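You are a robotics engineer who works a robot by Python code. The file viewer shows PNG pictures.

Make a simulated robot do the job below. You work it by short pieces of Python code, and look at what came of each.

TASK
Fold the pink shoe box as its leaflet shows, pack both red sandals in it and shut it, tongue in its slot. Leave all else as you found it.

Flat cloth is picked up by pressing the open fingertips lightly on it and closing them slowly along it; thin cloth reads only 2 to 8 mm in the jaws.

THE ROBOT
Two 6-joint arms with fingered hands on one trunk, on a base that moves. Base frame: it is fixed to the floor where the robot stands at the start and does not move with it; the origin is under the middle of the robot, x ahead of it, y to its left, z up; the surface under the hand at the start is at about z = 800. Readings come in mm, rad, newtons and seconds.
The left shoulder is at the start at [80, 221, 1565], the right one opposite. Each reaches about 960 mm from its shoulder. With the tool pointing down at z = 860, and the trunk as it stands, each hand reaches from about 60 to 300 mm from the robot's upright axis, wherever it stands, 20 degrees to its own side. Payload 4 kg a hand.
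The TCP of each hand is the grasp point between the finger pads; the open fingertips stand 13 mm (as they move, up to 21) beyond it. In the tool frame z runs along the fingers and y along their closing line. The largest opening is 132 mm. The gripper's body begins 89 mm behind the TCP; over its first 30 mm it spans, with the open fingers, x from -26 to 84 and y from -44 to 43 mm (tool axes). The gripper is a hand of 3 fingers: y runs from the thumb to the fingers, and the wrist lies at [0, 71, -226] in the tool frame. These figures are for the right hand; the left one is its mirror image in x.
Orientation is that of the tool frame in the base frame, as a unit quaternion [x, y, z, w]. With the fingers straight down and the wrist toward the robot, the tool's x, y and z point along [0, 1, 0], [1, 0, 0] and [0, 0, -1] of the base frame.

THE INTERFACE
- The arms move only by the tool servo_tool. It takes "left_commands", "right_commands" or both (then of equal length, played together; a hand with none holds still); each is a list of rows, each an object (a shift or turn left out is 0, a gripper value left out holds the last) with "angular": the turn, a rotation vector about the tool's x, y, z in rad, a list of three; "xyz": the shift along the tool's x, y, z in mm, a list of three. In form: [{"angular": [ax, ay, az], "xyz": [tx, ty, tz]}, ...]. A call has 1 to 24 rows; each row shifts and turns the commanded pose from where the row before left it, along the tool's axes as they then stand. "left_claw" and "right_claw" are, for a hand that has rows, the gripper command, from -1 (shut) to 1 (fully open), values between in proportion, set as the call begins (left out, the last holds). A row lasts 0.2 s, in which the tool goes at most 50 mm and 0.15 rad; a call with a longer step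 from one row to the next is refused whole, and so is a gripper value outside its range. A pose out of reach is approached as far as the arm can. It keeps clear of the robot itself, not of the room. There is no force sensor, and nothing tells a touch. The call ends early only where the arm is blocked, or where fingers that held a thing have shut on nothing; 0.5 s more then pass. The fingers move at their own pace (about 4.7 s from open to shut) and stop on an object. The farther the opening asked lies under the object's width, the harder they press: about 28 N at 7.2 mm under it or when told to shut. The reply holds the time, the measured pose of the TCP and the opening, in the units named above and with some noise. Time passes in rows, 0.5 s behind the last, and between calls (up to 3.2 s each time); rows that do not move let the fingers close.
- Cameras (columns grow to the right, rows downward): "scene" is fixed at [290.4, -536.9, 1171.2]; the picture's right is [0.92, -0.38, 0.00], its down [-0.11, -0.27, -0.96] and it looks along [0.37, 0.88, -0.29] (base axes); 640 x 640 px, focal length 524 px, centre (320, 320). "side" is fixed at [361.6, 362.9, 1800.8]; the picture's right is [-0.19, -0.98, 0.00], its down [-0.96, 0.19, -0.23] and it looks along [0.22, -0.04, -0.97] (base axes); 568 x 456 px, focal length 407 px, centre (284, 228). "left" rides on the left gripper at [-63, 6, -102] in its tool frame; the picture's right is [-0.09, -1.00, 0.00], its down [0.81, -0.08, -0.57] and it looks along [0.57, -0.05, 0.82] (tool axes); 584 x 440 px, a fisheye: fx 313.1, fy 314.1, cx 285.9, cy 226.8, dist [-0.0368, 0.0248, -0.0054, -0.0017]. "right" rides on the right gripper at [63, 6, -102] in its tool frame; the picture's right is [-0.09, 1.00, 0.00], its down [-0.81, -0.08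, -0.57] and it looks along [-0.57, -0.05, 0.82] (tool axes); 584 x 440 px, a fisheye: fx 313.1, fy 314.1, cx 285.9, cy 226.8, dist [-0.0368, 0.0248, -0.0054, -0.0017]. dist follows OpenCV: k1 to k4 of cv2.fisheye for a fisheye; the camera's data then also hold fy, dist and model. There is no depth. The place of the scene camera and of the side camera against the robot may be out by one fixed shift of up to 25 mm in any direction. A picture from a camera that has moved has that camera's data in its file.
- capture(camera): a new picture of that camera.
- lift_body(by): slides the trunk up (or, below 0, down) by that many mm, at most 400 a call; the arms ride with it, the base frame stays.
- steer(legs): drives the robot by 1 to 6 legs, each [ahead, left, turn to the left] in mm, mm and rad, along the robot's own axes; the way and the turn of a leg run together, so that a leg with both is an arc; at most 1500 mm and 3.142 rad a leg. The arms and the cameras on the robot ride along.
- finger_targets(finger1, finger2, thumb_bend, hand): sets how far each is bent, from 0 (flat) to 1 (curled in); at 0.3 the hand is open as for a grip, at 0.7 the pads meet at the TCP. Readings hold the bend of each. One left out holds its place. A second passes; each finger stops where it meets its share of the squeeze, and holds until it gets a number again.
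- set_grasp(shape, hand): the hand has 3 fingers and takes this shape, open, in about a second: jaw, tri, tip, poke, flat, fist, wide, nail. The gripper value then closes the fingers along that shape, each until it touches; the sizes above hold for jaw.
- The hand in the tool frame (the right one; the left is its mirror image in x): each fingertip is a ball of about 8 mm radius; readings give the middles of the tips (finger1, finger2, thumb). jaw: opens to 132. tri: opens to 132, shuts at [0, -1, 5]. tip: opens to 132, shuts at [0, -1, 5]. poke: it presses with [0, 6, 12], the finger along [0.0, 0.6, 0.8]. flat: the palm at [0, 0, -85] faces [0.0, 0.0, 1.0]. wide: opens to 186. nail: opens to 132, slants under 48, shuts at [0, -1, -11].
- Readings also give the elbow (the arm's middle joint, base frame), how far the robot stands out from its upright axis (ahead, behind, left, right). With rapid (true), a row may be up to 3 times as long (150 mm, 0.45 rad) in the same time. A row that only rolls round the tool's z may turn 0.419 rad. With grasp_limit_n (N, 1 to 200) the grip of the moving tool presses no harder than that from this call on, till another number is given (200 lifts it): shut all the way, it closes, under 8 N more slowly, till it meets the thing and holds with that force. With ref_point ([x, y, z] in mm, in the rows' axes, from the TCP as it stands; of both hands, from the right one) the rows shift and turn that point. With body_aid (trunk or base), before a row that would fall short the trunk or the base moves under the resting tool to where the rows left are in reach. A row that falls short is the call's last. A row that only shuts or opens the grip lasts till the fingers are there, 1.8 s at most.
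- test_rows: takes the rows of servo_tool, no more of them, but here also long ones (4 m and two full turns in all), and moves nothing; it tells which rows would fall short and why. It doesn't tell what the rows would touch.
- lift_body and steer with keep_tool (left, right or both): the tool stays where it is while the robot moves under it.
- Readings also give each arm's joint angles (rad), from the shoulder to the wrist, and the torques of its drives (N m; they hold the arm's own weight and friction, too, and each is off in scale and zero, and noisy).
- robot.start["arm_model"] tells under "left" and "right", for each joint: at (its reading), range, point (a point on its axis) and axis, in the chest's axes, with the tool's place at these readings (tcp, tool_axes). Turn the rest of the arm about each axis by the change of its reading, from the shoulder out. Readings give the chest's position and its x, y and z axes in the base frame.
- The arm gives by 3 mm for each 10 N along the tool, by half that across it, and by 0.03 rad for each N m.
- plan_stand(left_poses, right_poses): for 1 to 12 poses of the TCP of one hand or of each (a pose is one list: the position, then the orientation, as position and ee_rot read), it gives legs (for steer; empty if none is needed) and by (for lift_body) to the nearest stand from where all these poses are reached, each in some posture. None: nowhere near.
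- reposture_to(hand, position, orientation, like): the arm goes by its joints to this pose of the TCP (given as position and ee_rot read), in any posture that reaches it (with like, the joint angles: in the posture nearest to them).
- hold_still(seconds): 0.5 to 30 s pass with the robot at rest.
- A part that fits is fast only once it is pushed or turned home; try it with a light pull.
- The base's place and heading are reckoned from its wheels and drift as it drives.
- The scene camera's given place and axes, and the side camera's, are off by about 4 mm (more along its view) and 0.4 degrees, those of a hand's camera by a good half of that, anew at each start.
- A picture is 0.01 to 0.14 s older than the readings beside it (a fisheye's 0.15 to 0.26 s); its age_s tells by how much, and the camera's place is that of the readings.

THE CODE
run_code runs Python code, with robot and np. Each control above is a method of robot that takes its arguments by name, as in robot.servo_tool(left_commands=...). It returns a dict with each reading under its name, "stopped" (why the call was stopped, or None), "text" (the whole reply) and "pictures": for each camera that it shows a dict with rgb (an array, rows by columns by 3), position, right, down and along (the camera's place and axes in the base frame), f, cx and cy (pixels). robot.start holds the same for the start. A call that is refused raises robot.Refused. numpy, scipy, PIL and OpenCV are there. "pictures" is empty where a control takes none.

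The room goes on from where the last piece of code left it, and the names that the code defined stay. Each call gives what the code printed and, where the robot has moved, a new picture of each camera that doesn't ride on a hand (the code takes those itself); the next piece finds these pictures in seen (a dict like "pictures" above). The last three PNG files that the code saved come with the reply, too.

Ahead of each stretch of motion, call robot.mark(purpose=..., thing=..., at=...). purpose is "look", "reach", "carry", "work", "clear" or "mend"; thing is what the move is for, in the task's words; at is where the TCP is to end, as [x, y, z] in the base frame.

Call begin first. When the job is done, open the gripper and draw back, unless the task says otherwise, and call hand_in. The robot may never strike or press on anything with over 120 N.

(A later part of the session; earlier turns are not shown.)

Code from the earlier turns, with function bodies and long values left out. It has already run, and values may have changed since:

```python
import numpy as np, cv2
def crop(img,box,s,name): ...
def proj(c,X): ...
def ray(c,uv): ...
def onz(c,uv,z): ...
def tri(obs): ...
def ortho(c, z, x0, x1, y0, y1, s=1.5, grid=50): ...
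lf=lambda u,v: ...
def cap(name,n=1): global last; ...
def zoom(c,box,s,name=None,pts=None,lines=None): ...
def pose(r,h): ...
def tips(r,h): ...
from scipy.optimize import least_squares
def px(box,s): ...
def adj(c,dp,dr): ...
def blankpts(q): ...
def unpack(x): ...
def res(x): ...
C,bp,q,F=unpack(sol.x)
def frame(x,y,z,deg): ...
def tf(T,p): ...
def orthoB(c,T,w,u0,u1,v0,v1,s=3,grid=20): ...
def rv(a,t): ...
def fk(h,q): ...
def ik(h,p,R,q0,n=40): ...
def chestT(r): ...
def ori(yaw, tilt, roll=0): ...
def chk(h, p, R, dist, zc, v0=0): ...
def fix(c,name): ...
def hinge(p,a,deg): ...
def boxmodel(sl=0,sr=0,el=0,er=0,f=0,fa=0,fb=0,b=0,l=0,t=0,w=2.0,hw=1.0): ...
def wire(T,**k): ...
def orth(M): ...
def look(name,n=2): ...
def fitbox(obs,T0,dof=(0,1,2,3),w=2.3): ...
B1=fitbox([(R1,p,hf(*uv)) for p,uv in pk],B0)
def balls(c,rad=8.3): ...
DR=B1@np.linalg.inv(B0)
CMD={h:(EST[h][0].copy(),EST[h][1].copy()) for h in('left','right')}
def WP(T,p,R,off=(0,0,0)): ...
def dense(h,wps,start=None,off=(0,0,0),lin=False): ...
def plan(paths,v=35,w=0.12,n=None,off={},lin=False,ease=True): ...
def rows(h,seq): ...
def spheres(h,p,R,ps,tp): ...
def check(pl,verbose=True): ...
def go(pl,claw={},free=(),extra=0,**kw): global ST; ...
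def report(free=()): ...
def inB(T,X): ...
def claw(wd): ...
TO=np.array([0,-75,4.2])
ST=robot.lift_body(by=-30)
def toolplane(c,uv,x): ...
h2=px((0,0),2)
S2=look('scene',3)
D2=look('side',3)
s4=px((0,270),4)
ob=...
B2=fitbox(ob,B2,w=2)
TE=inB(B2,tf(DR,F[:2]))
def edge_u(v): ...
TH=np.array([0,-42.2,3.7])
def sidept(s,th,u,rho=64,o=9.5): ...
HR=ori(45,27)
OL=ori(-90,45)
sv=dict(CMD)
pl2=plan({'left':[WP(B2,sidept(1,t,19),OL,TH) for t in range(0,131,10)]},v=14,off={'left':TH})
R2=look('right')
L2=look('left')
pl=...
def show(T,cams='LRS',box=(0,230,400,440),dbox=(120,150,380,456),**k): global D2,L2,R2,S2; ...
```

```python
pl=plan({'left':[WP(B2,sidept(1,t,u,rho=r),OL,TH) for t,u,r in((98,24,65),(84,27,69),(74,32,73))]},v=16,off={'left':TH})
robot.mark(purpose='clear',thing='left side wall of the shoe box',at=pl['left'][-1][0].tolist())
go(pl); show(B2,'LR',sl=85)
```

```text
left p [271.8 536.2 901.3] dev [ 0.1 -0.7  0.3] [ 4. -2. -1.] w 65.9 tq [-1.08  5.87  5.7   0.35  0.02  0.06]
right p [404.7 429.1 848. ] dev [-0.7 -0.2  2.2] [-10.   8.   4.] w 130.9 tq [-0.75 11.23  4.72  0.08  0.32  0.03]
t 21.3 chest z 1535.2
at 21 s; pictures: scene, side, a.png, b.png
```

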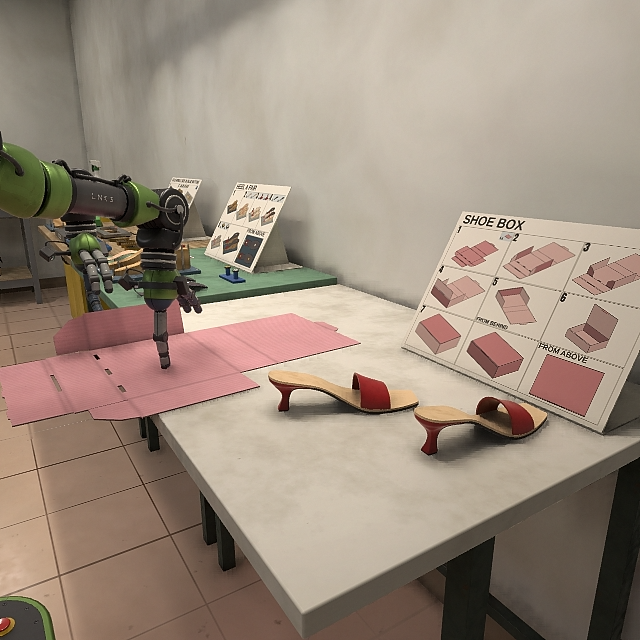

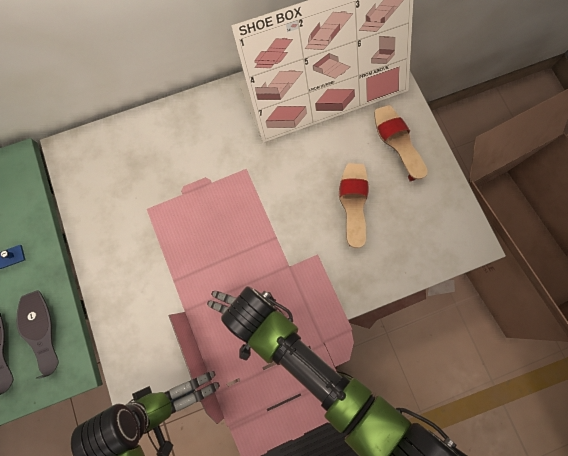

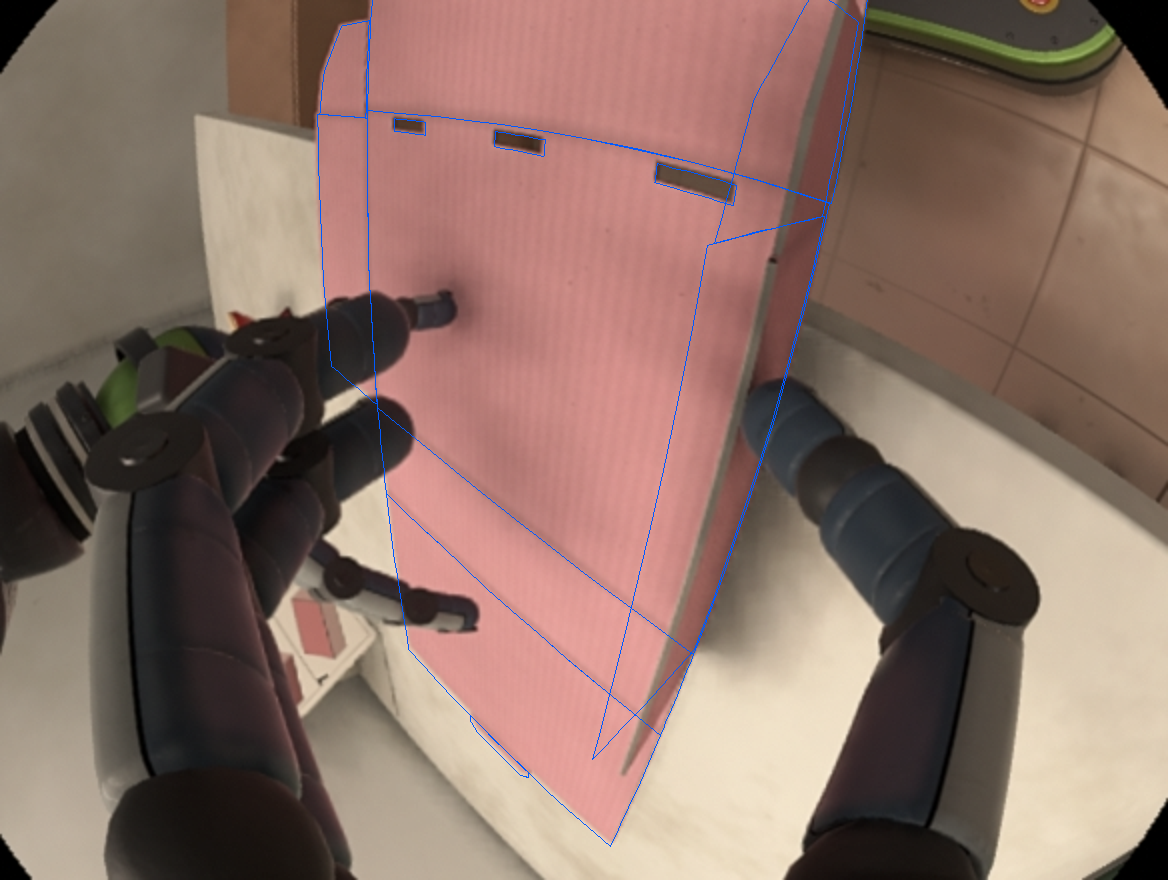

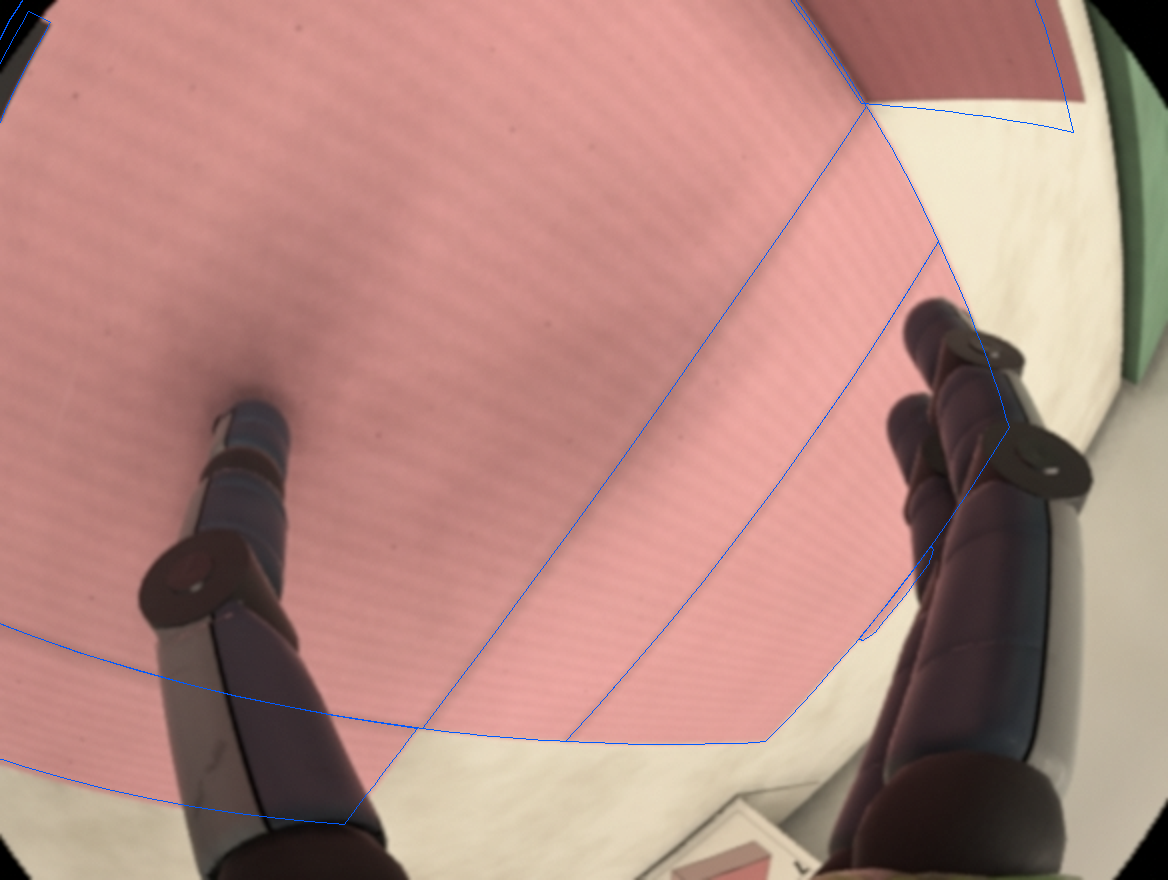

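```python
def fitang(T,obs,init,fixed={},dof=(),w=1.0,prior=None):
    keys=list(init); a0=np.degrees(np.arctan2(T[1,0],T[0,0])); y0=np.r_[T[:3,3],a0]
    def un(x):
        y=y0.copy(); y[list(dof)]=x[len(keys):]; return dict(zip(keys,x),**fixed),frame(*y),y
    def f(x):
        k,TT,_=un(x); M=boxmodel(w=w,**k)
        return np.concatenate([proj(c,tf(TT,M[n][i] if not isinstance(i,str) else M[n].mean(0)))-uv for c,n,i,uv in obs])
    s=least_squares(f,np.r_[list(init.values()),y0[list(dof)]],loss='soft_l1'); k,TT,y=un(s.x)
    print({a:round(float(b),1) for a,b in k.items()},y,'res',s.fun.round(1)); return k,TT
k,_=fitang(B2,[(L2,'sideL',3,h2(773,262)),(L2,'sideL',2,h2(624,774)),(R2,'sideL',2,h2(1085,101))],dict(sl=75))
t=inB(B2,tips(ST,'left')[2]); a=np.radians(k['sl']); print(t,(t[1]-136.5)*np.sin(a)-(t[2]-1)*np.cos(a))
zoom(L2,(330,110,450,260),7,'a.png')
zoom(L2,(140,260,260,330),10,'b.png')
```

```text
{'sl': 75.5} [268.7  394.71 800.    11.78] res [-0.2  2.  -1.4  1.4 -2.7 -0.2]
[ 32.32 165.    69.3 ] 10.453021532837163
at 21 s; pictures: a.png, b.png
```

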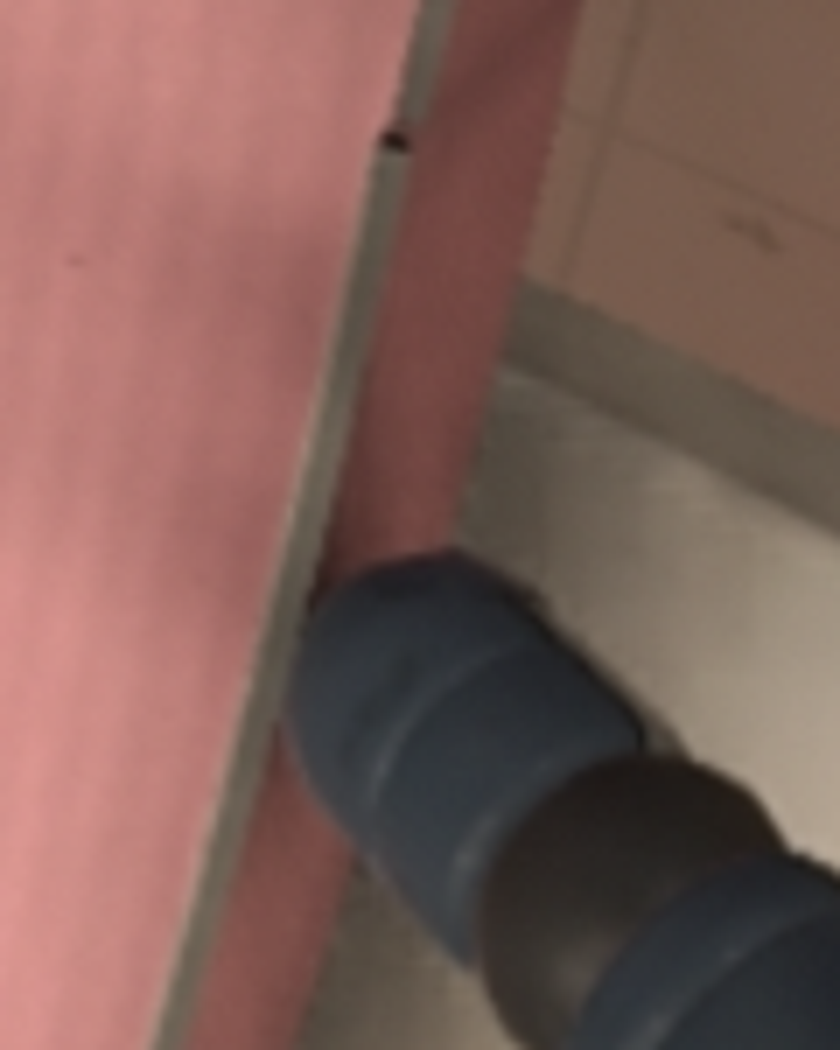

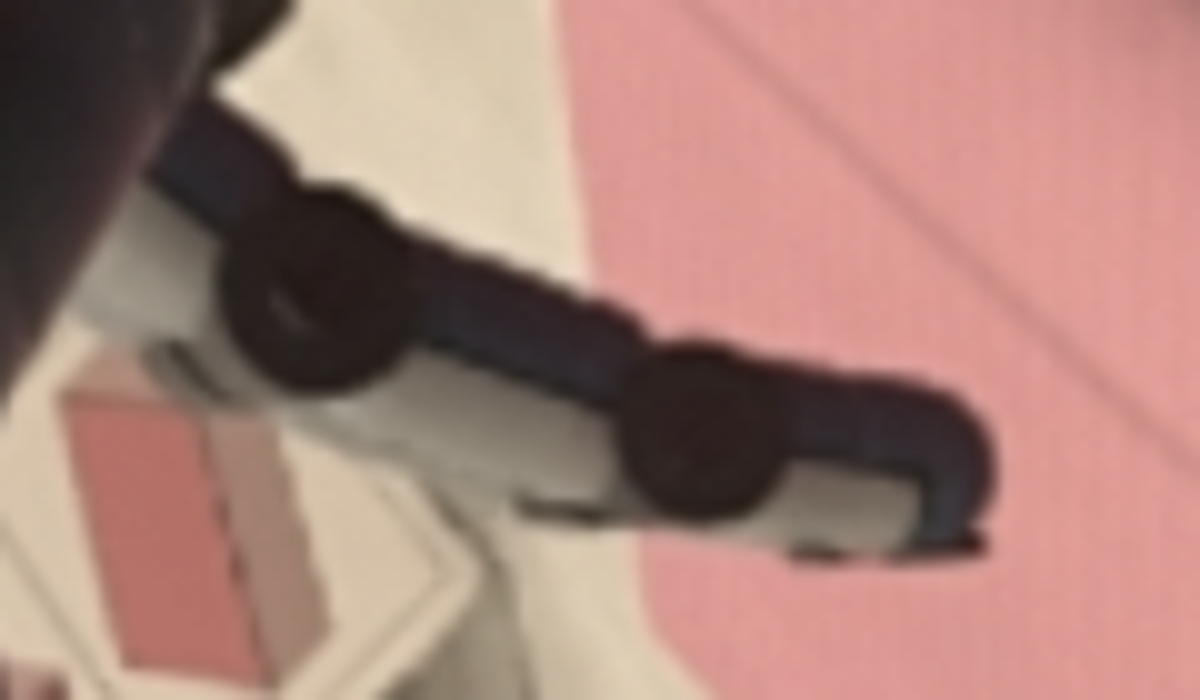

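```python
pl=plan({'left':[WP(B2,sidept(1,61,34,rho=70),OL,TH)]},v=16,off={'left':TH},n=2)
go(pl,free=('left',)); show(B2,'LR',sl=75.5,w=1)
```

```text
left p [272.2 549.4 891.3] dev [ 1.1 -0.6  1.2] [-0. -2. -1.] w 65.8 tq [-0.19  5.36  5.45  0.29  0.08  0.01]
right p [404.8 429.3 848.3] dev [-0.6  0.   2.5] [-8.  8.  1.] w 131.8 tq [-0.15 11.66  5.1   0.1   0.19  0.  ]
t 22.0 chest z 1535.6
at 22 s; pictures: scene, side, a.png, b.png
```

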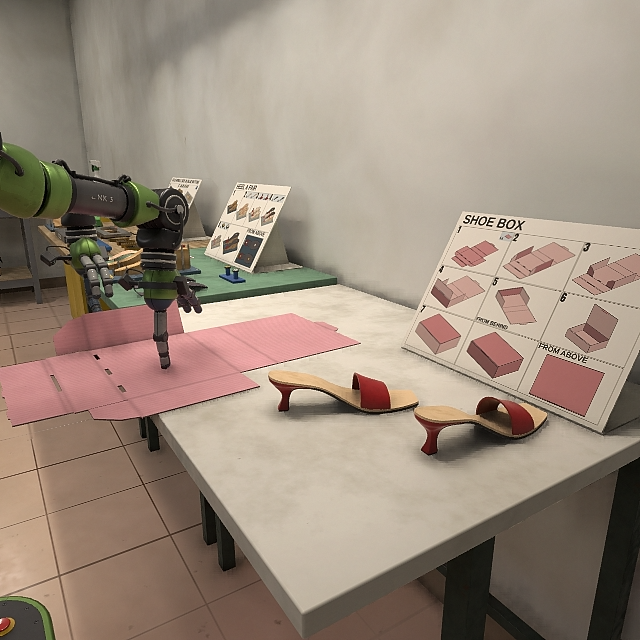

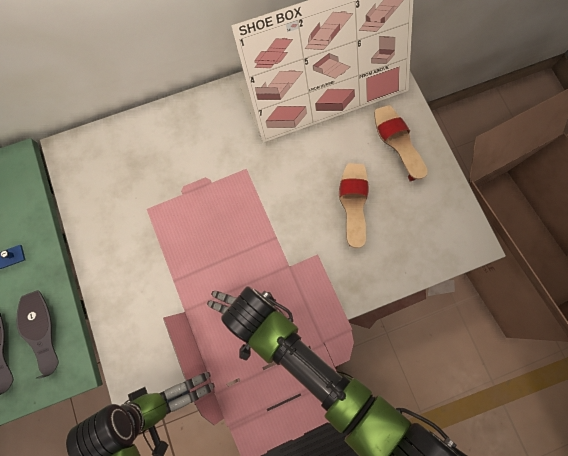

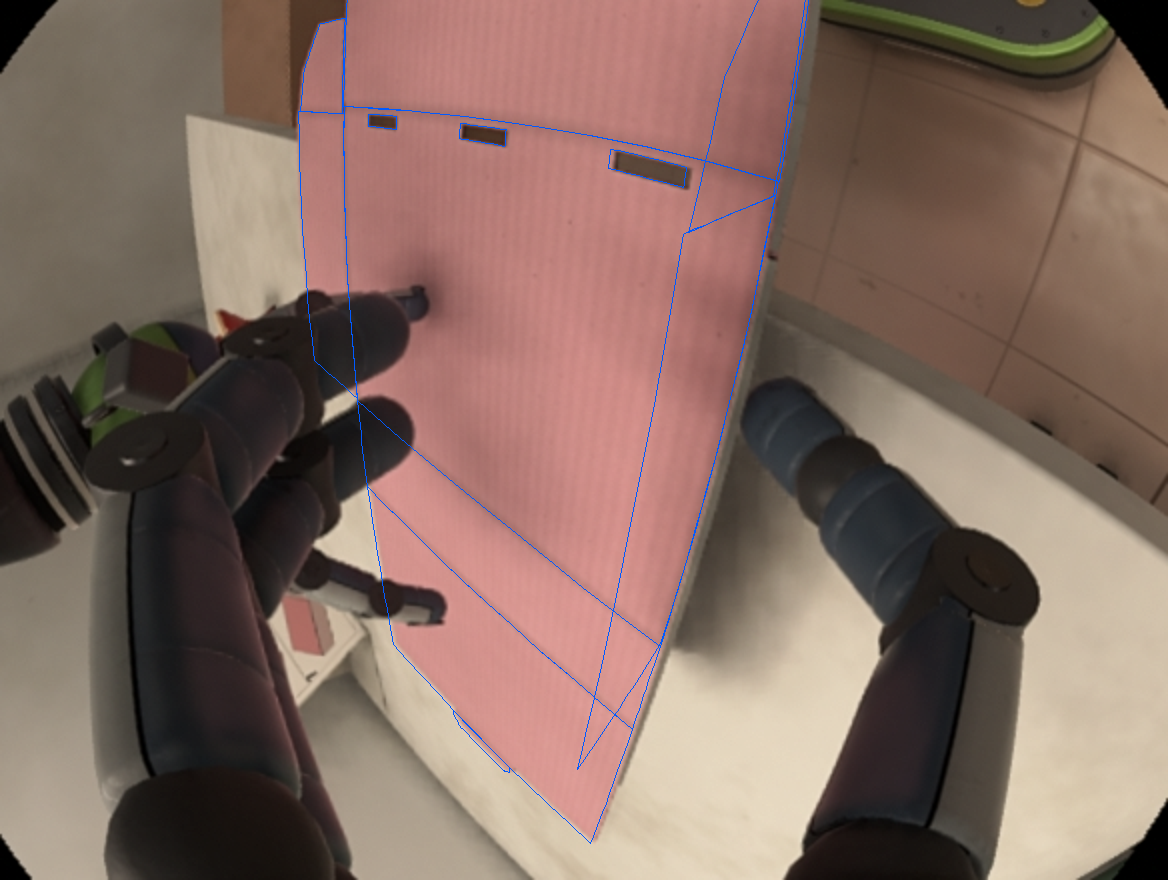

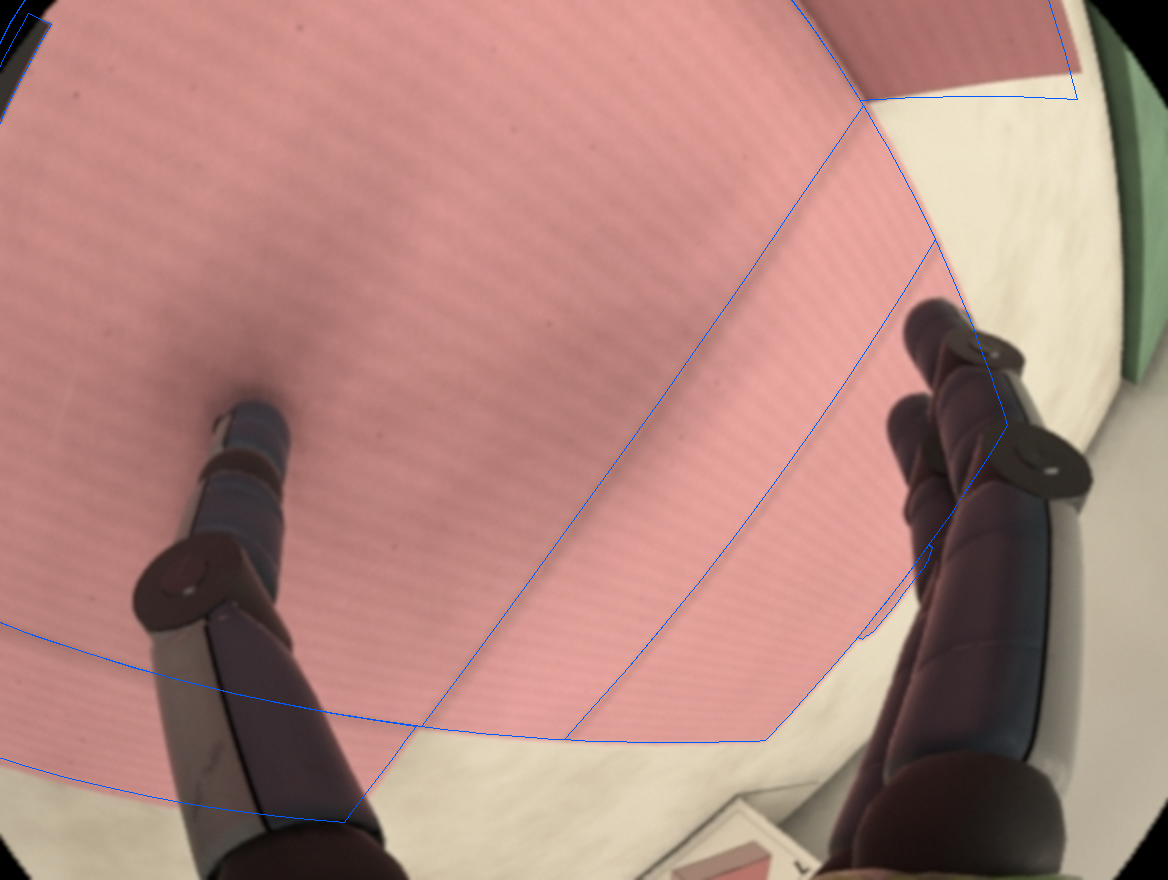

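```python
pl=plan({'left':[WP(B2,sidept(1,50,32,rho=68),OL,TH),WP(B2,sidept(1,38,30,rho=66),OL,TH)]},v=16,off={'left':TH},n=3)
go(pl,free=('left',)); show(B2,'LR',sl=50,w=1)
```

```text
left p [263.9 563.3 866.7] dev [-0.1 -1.2  0.1] [ 1. -2. -1.] w 65.6 tq [-0.71  5.35  5.59  0.3  -0.02  0.09]
right p [404.8 429.1 848.3] dev [-0.6 -0.2  2.5] [-8.  8.  1.] w 131.9 tq [-0.43 11.59  4.21  0.07  0.25 -0.08]
t 23.1 chest z 1535.6
at 23 s; pictures: scene, side, a.png, b.png
```

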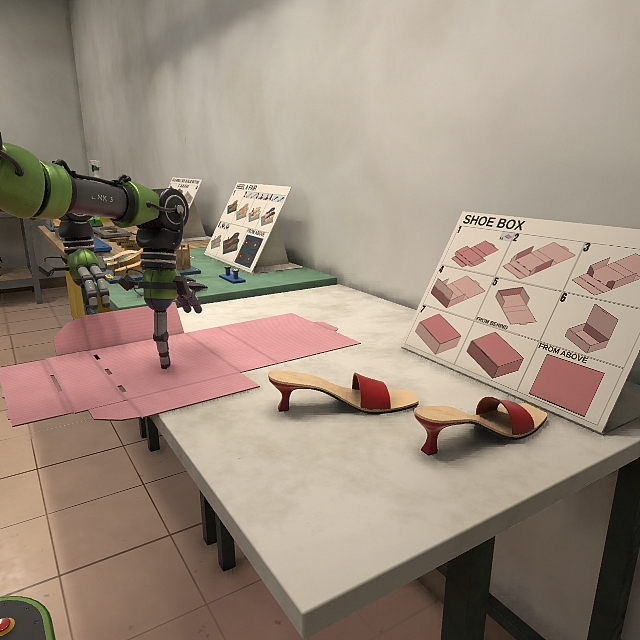

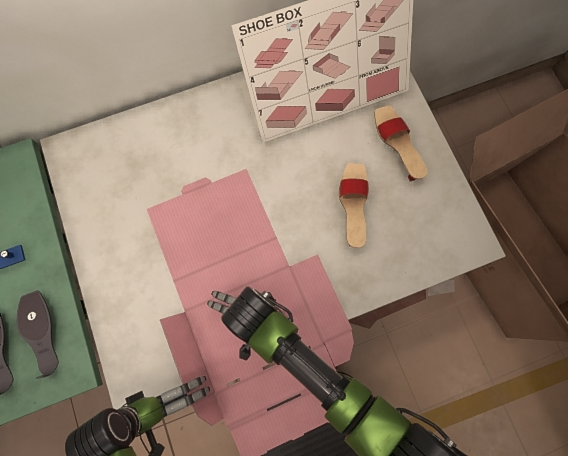

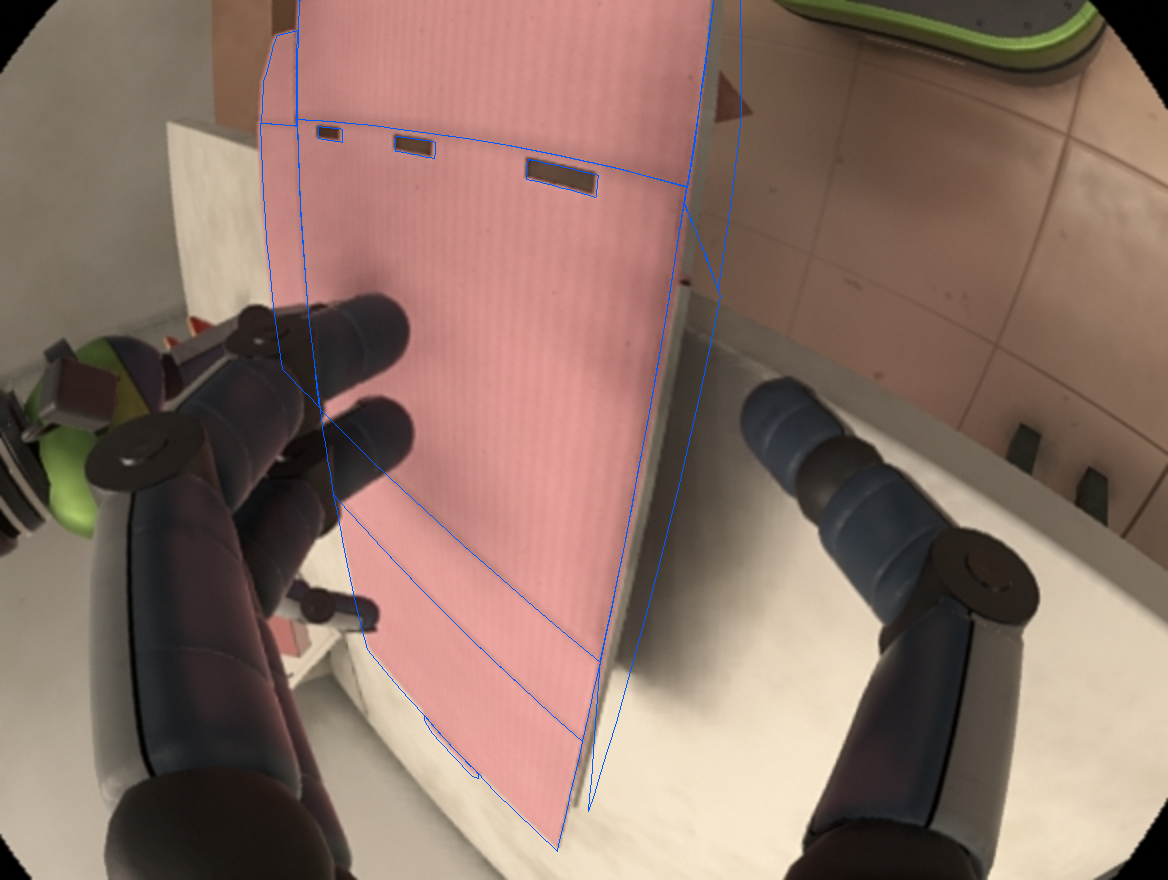

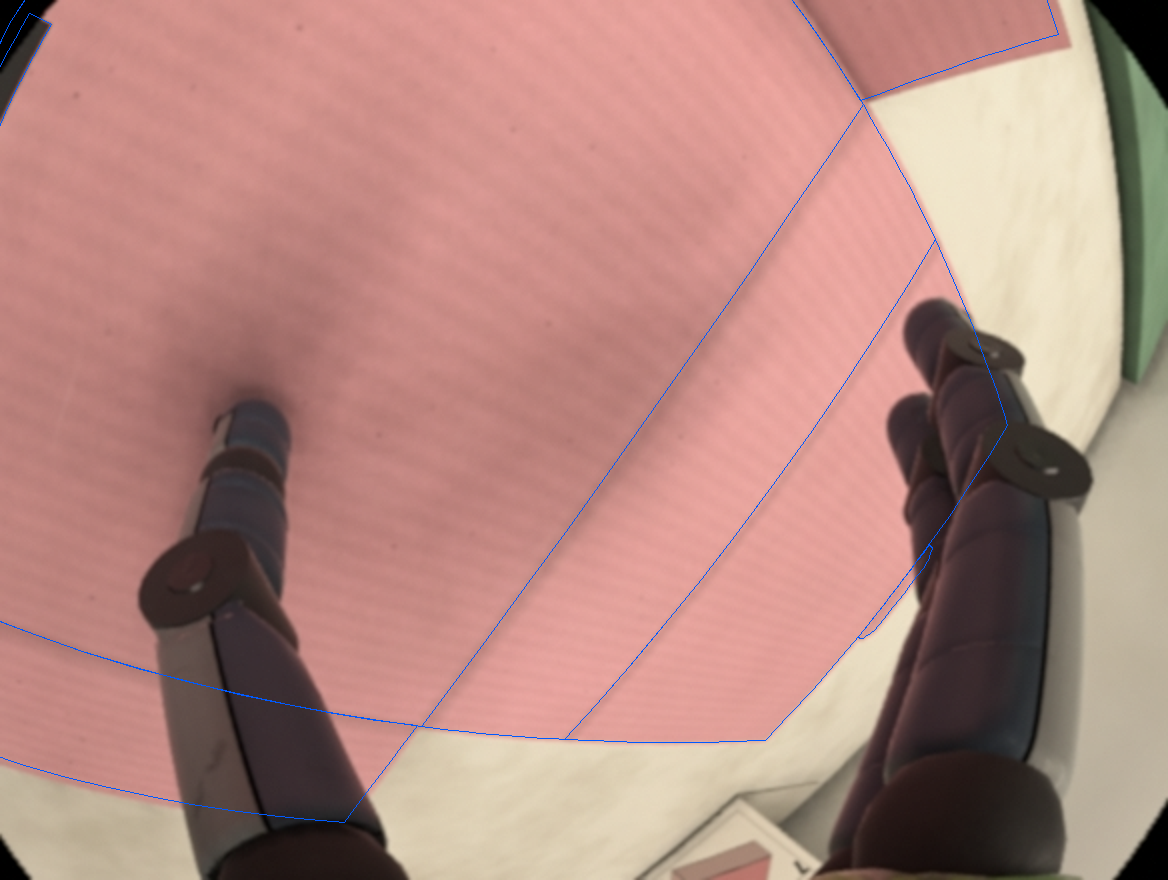

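```python
k,_=fitang(B2,[(L2,'sideL',3,h2(684,285)),(L2,'sideL',2,h2(576,806)),(R2,'sideL',2,h2(1072,47))],dict(sl=55))
ws=[WP(B2,sidept(1,t,np.interp(t,[38,60,160],[28,20,16]),rho=62),ori(np.interp(t,[38,150],[-90,-115]),np.interp(t,[90,158],[45,38])),TH) for t in list(range(50,151,10))+[158]]
pl=plan({'left':ws},v=16,off={'left':TH}); check(pl)
```

```text
{'sl': 54.6} [268.7  394.71 800.    11.78] res [-0.3  2.4 -1.7  1.8 -3.6 -1.4]
left n 11 margin [1.66 1.06 0.95 2.78 0.46 1.18] err 0.000 dq 0.06 end [-0.21 -0.04  1.5  -0.03 -1.45 -1.77]
arm-arm clearance 17 at row 8 (np.int64(12), np.int64(2))
at 23 s; pictures: none, as the robot has not moved
```

```python
robot.mark(purpose='work',thing='left side wall of the shoe box',at=pl['left'][-1][0].tolist())
go(pl,extra=2); print(inB(B2,tips(ST,'left')[2])); show(B2,'LR',sl=158,w=1)
```

```text
left p [261.4 450.7 872.3] dev [ 0.9  2.  10.4] [26. -8.  6.] w 59.2 tq [-2.73  1.48  0.54  0.85  1.46  0.39]
right p [403.9 429.1 848.5] dev [-1.5 -0.2  2.7] [-10.   8.   5.] w 131.9 tq [-0.33 11.62  5.    0.3   0.14 -0.06]
t 26.3 chest z 1534.7
[15.47 79.8  49.47]
at 26 s; pictures: scene, side, a.png, b.png
```

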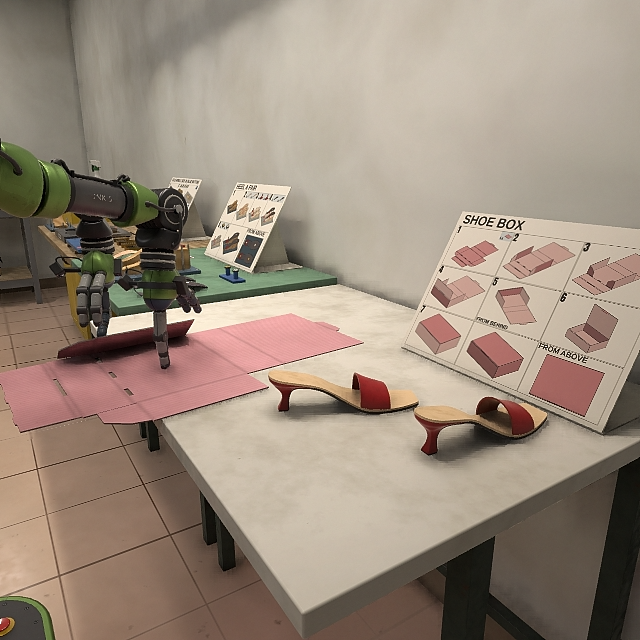

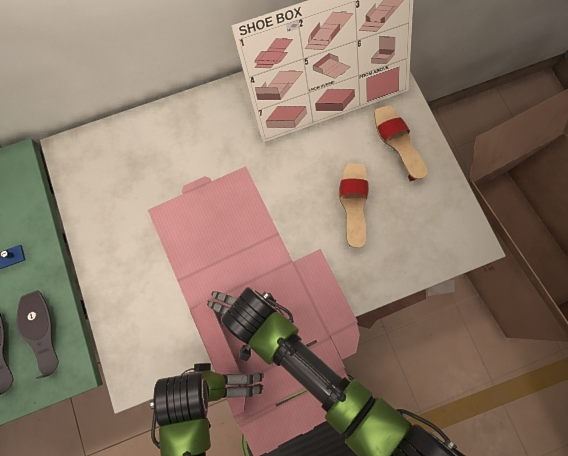

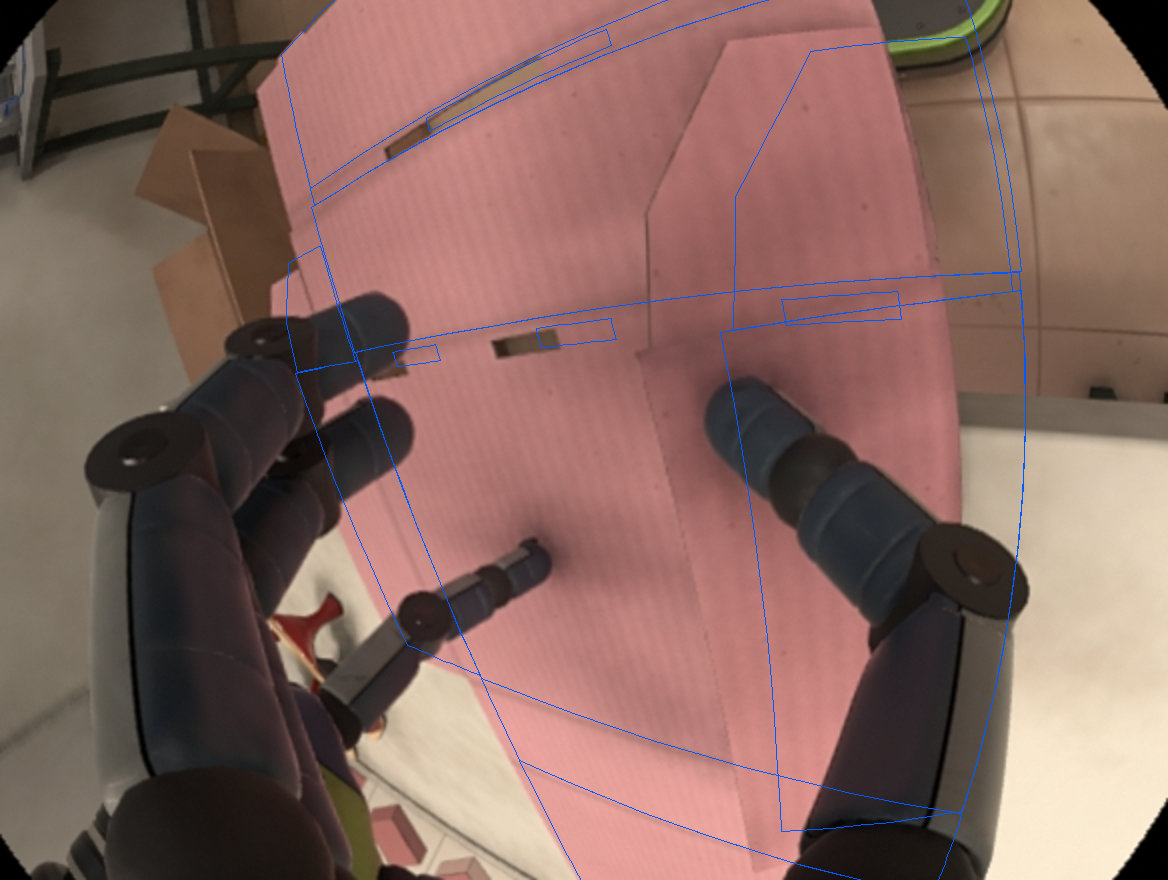

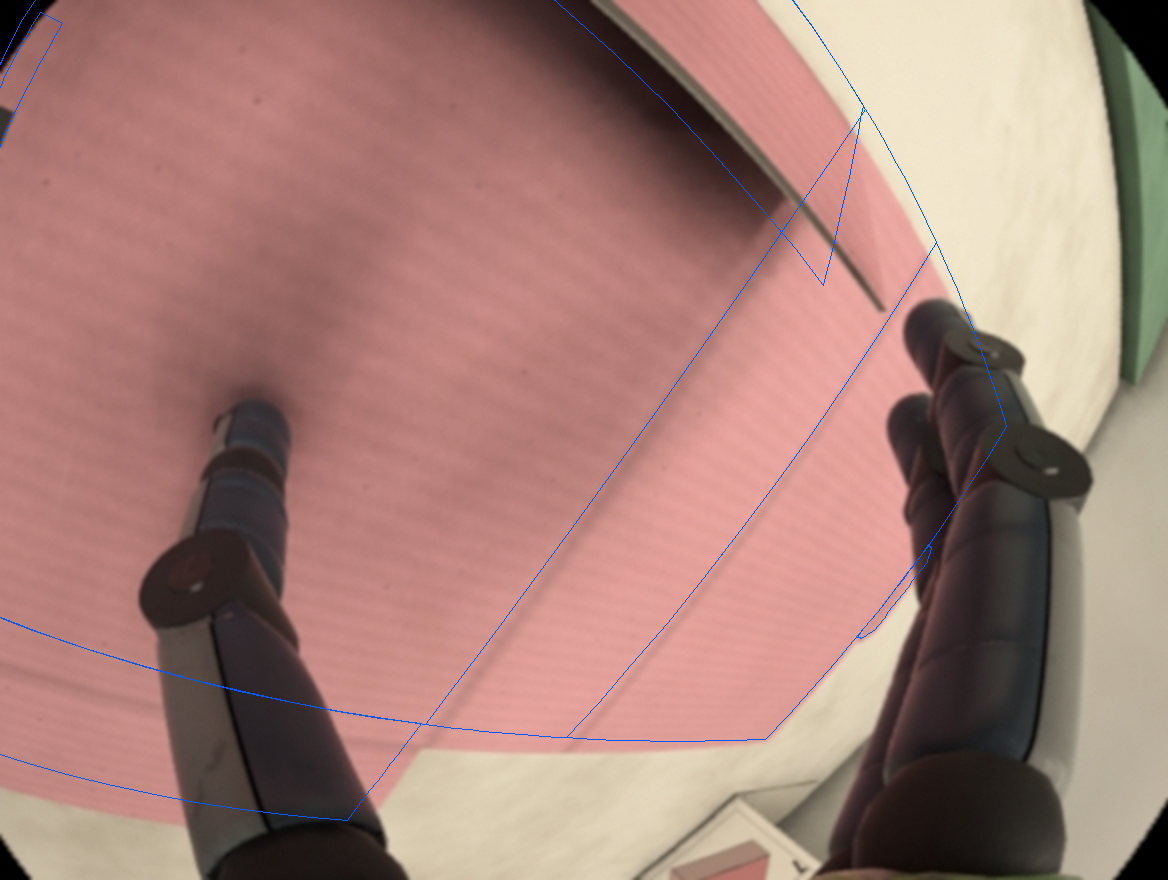

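```python
S2=look('scene',3); D2=look('side',3)
k,B3=fitang(B2,[(L2,'sideL',3,h2(637,354)),(L2,'sideL',2,h2(752,871)),(R2,'sideL',2,h2(884,310)),(L2,'slot1','c',h2(526,343)),(R2,'sideR',1,h2(421,749)),(L2,'earL',3,h2(728,42)),(L2,'earL',4,h2(874,27)),
 (D2,'lid',3,(244.5,166.5)),(D2,'lid',2,(148.5,209.5)),(D2,'sideR',2,(320.5,249.5))],dict(sl=140),dof=(0,1,3))
zoom(S2,(0,230,400,440),4,'a.png',None,wire(B3,**k)); zoom(D2,(120,150,380,456),4,'b.png',None,wire(B3,**k))
```

```text
{'sl': 137.8} [273.57 374.64 800.    13.85] res [ 4.5 -0.5  2.7  0.8 -0.7 -1.6  1.9 -0.8 -1.8 -1.8 -1.4  2.5 -1.5  3.5  2.8 -0.6  0.7 -0.1  0.9 -0.5]
at 26 s; pictures: a.png, b.png
```

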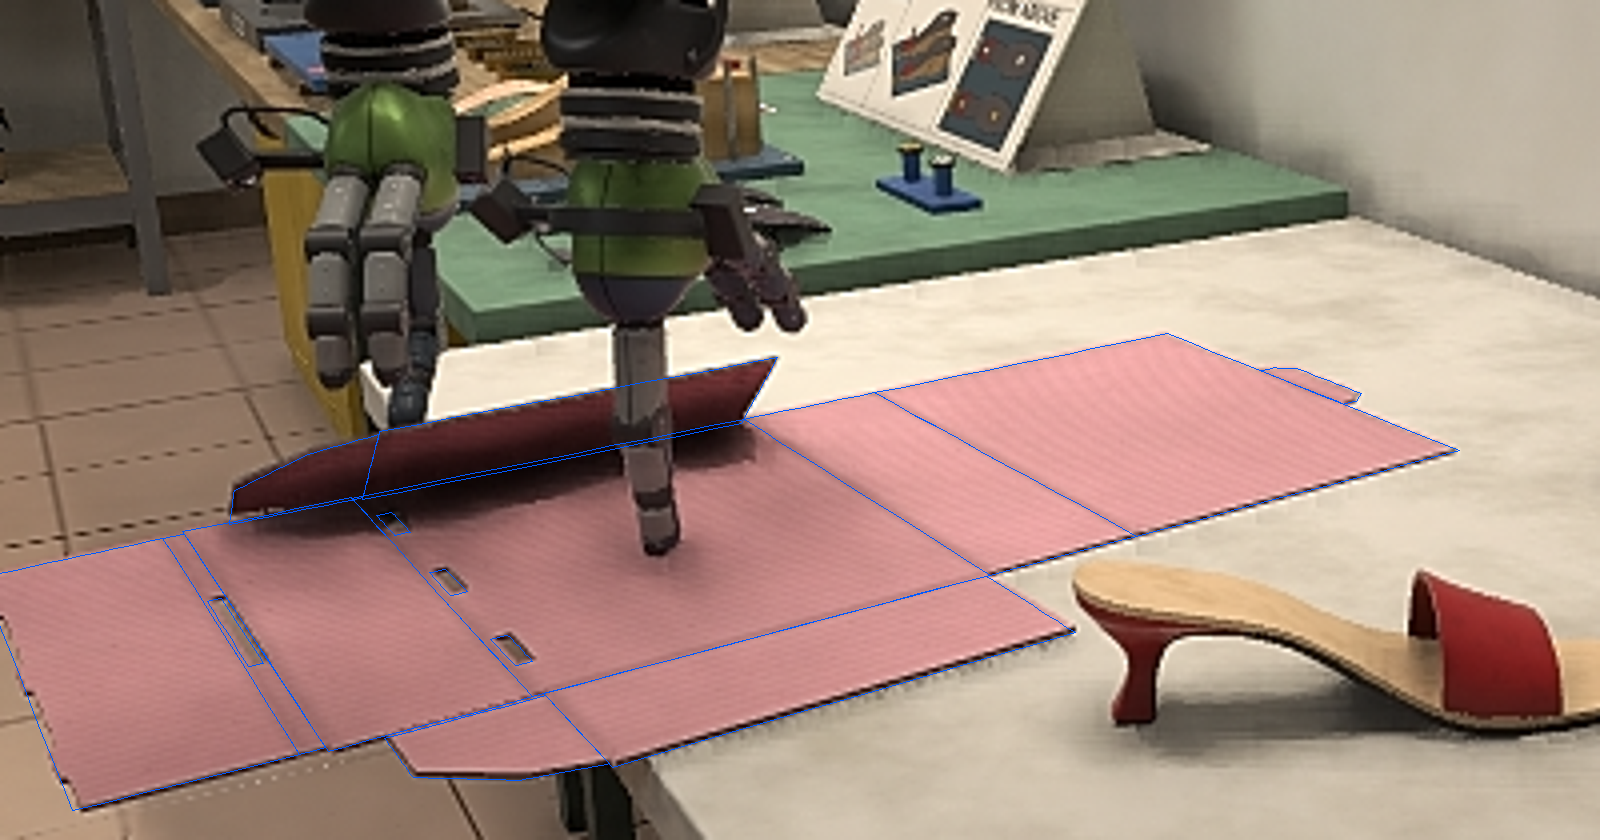

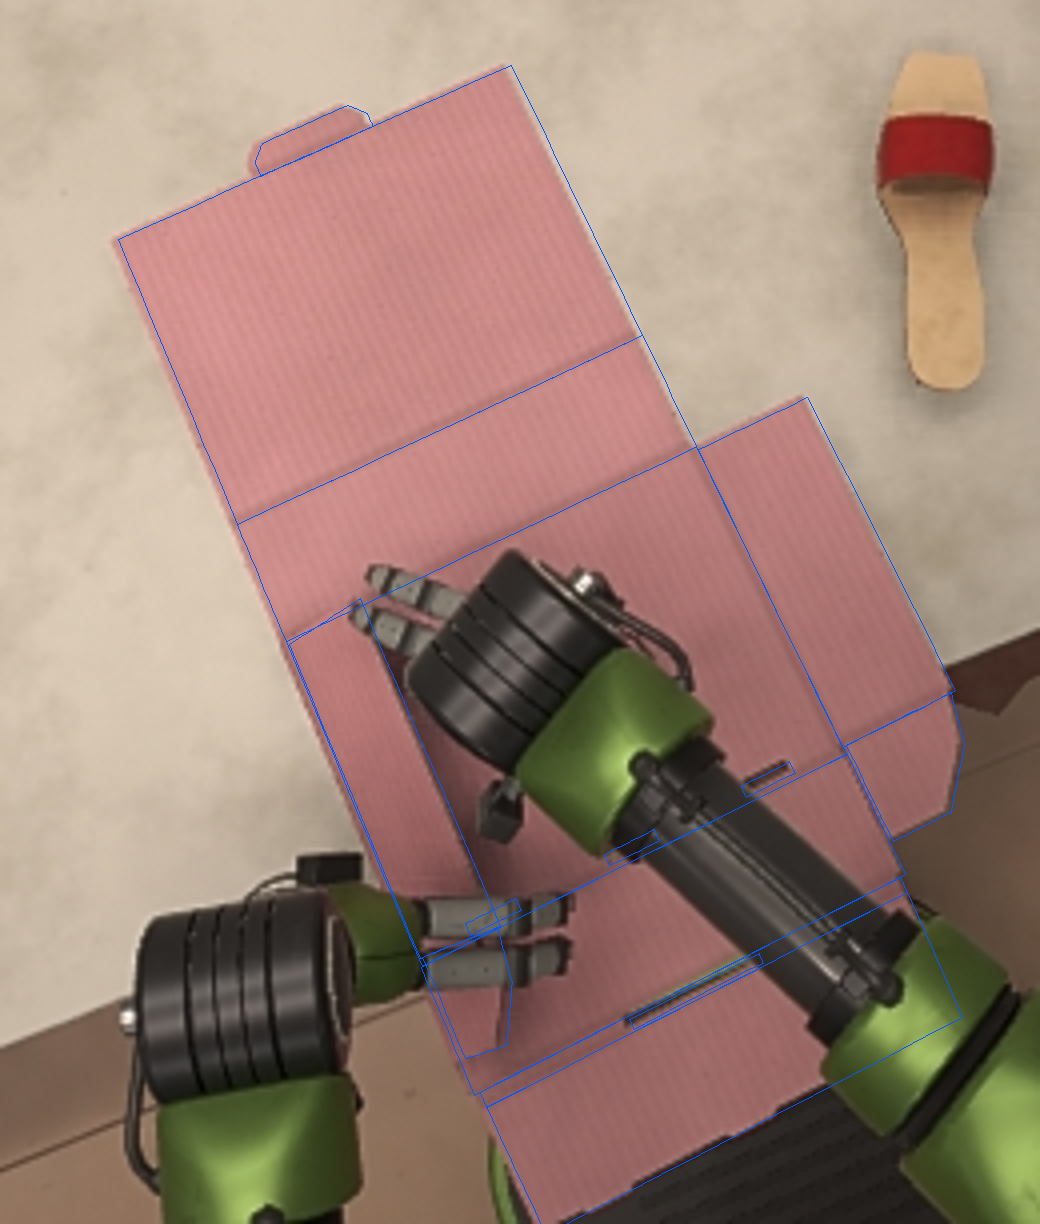

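```python
B3=frame(273.6,375.6,800,13.85)
ws=[WP(B3,sidept(1,t,18,rho=r),ori(np.interp(t,[60,135],[-100,-115]),40),TH) for t,r in((130,60),(115,62),(100,64),(85,67),(66,70))]
pl=plan({'left':ws},v=20,off={'left':TH})
robot.mark(purpose='clear',thing='left side wall of the shoe box',at=pl['left'][-1][0].tolist())
go(pl); print(ST['left_fingertips']); show(B3,'LR',sl=75,w=1)
```

```text
left p [250.7 518.1 892.4] dev [-0.2 -0.5  1.4] [ 0. -4.  2.] w 65.4 tq [-0.49  5.65  5.67  0.31 -0.01  0.03]
right p [405.  427.6 847.5] dev [-0.4 -1.7  1.7] [-7.  4.  0.] w 131.9 tq [-1.14 12.07  4.19  0.09  0.22  0.  ]
t 28.4 chest z 1534.2
[[-12.7, 41.6, 6.5], [12.5, 40.9, 5.9], [-0.5, -41.5, 4.3]]
at 28 s; pictures: scene, side, a.png, b.png
```

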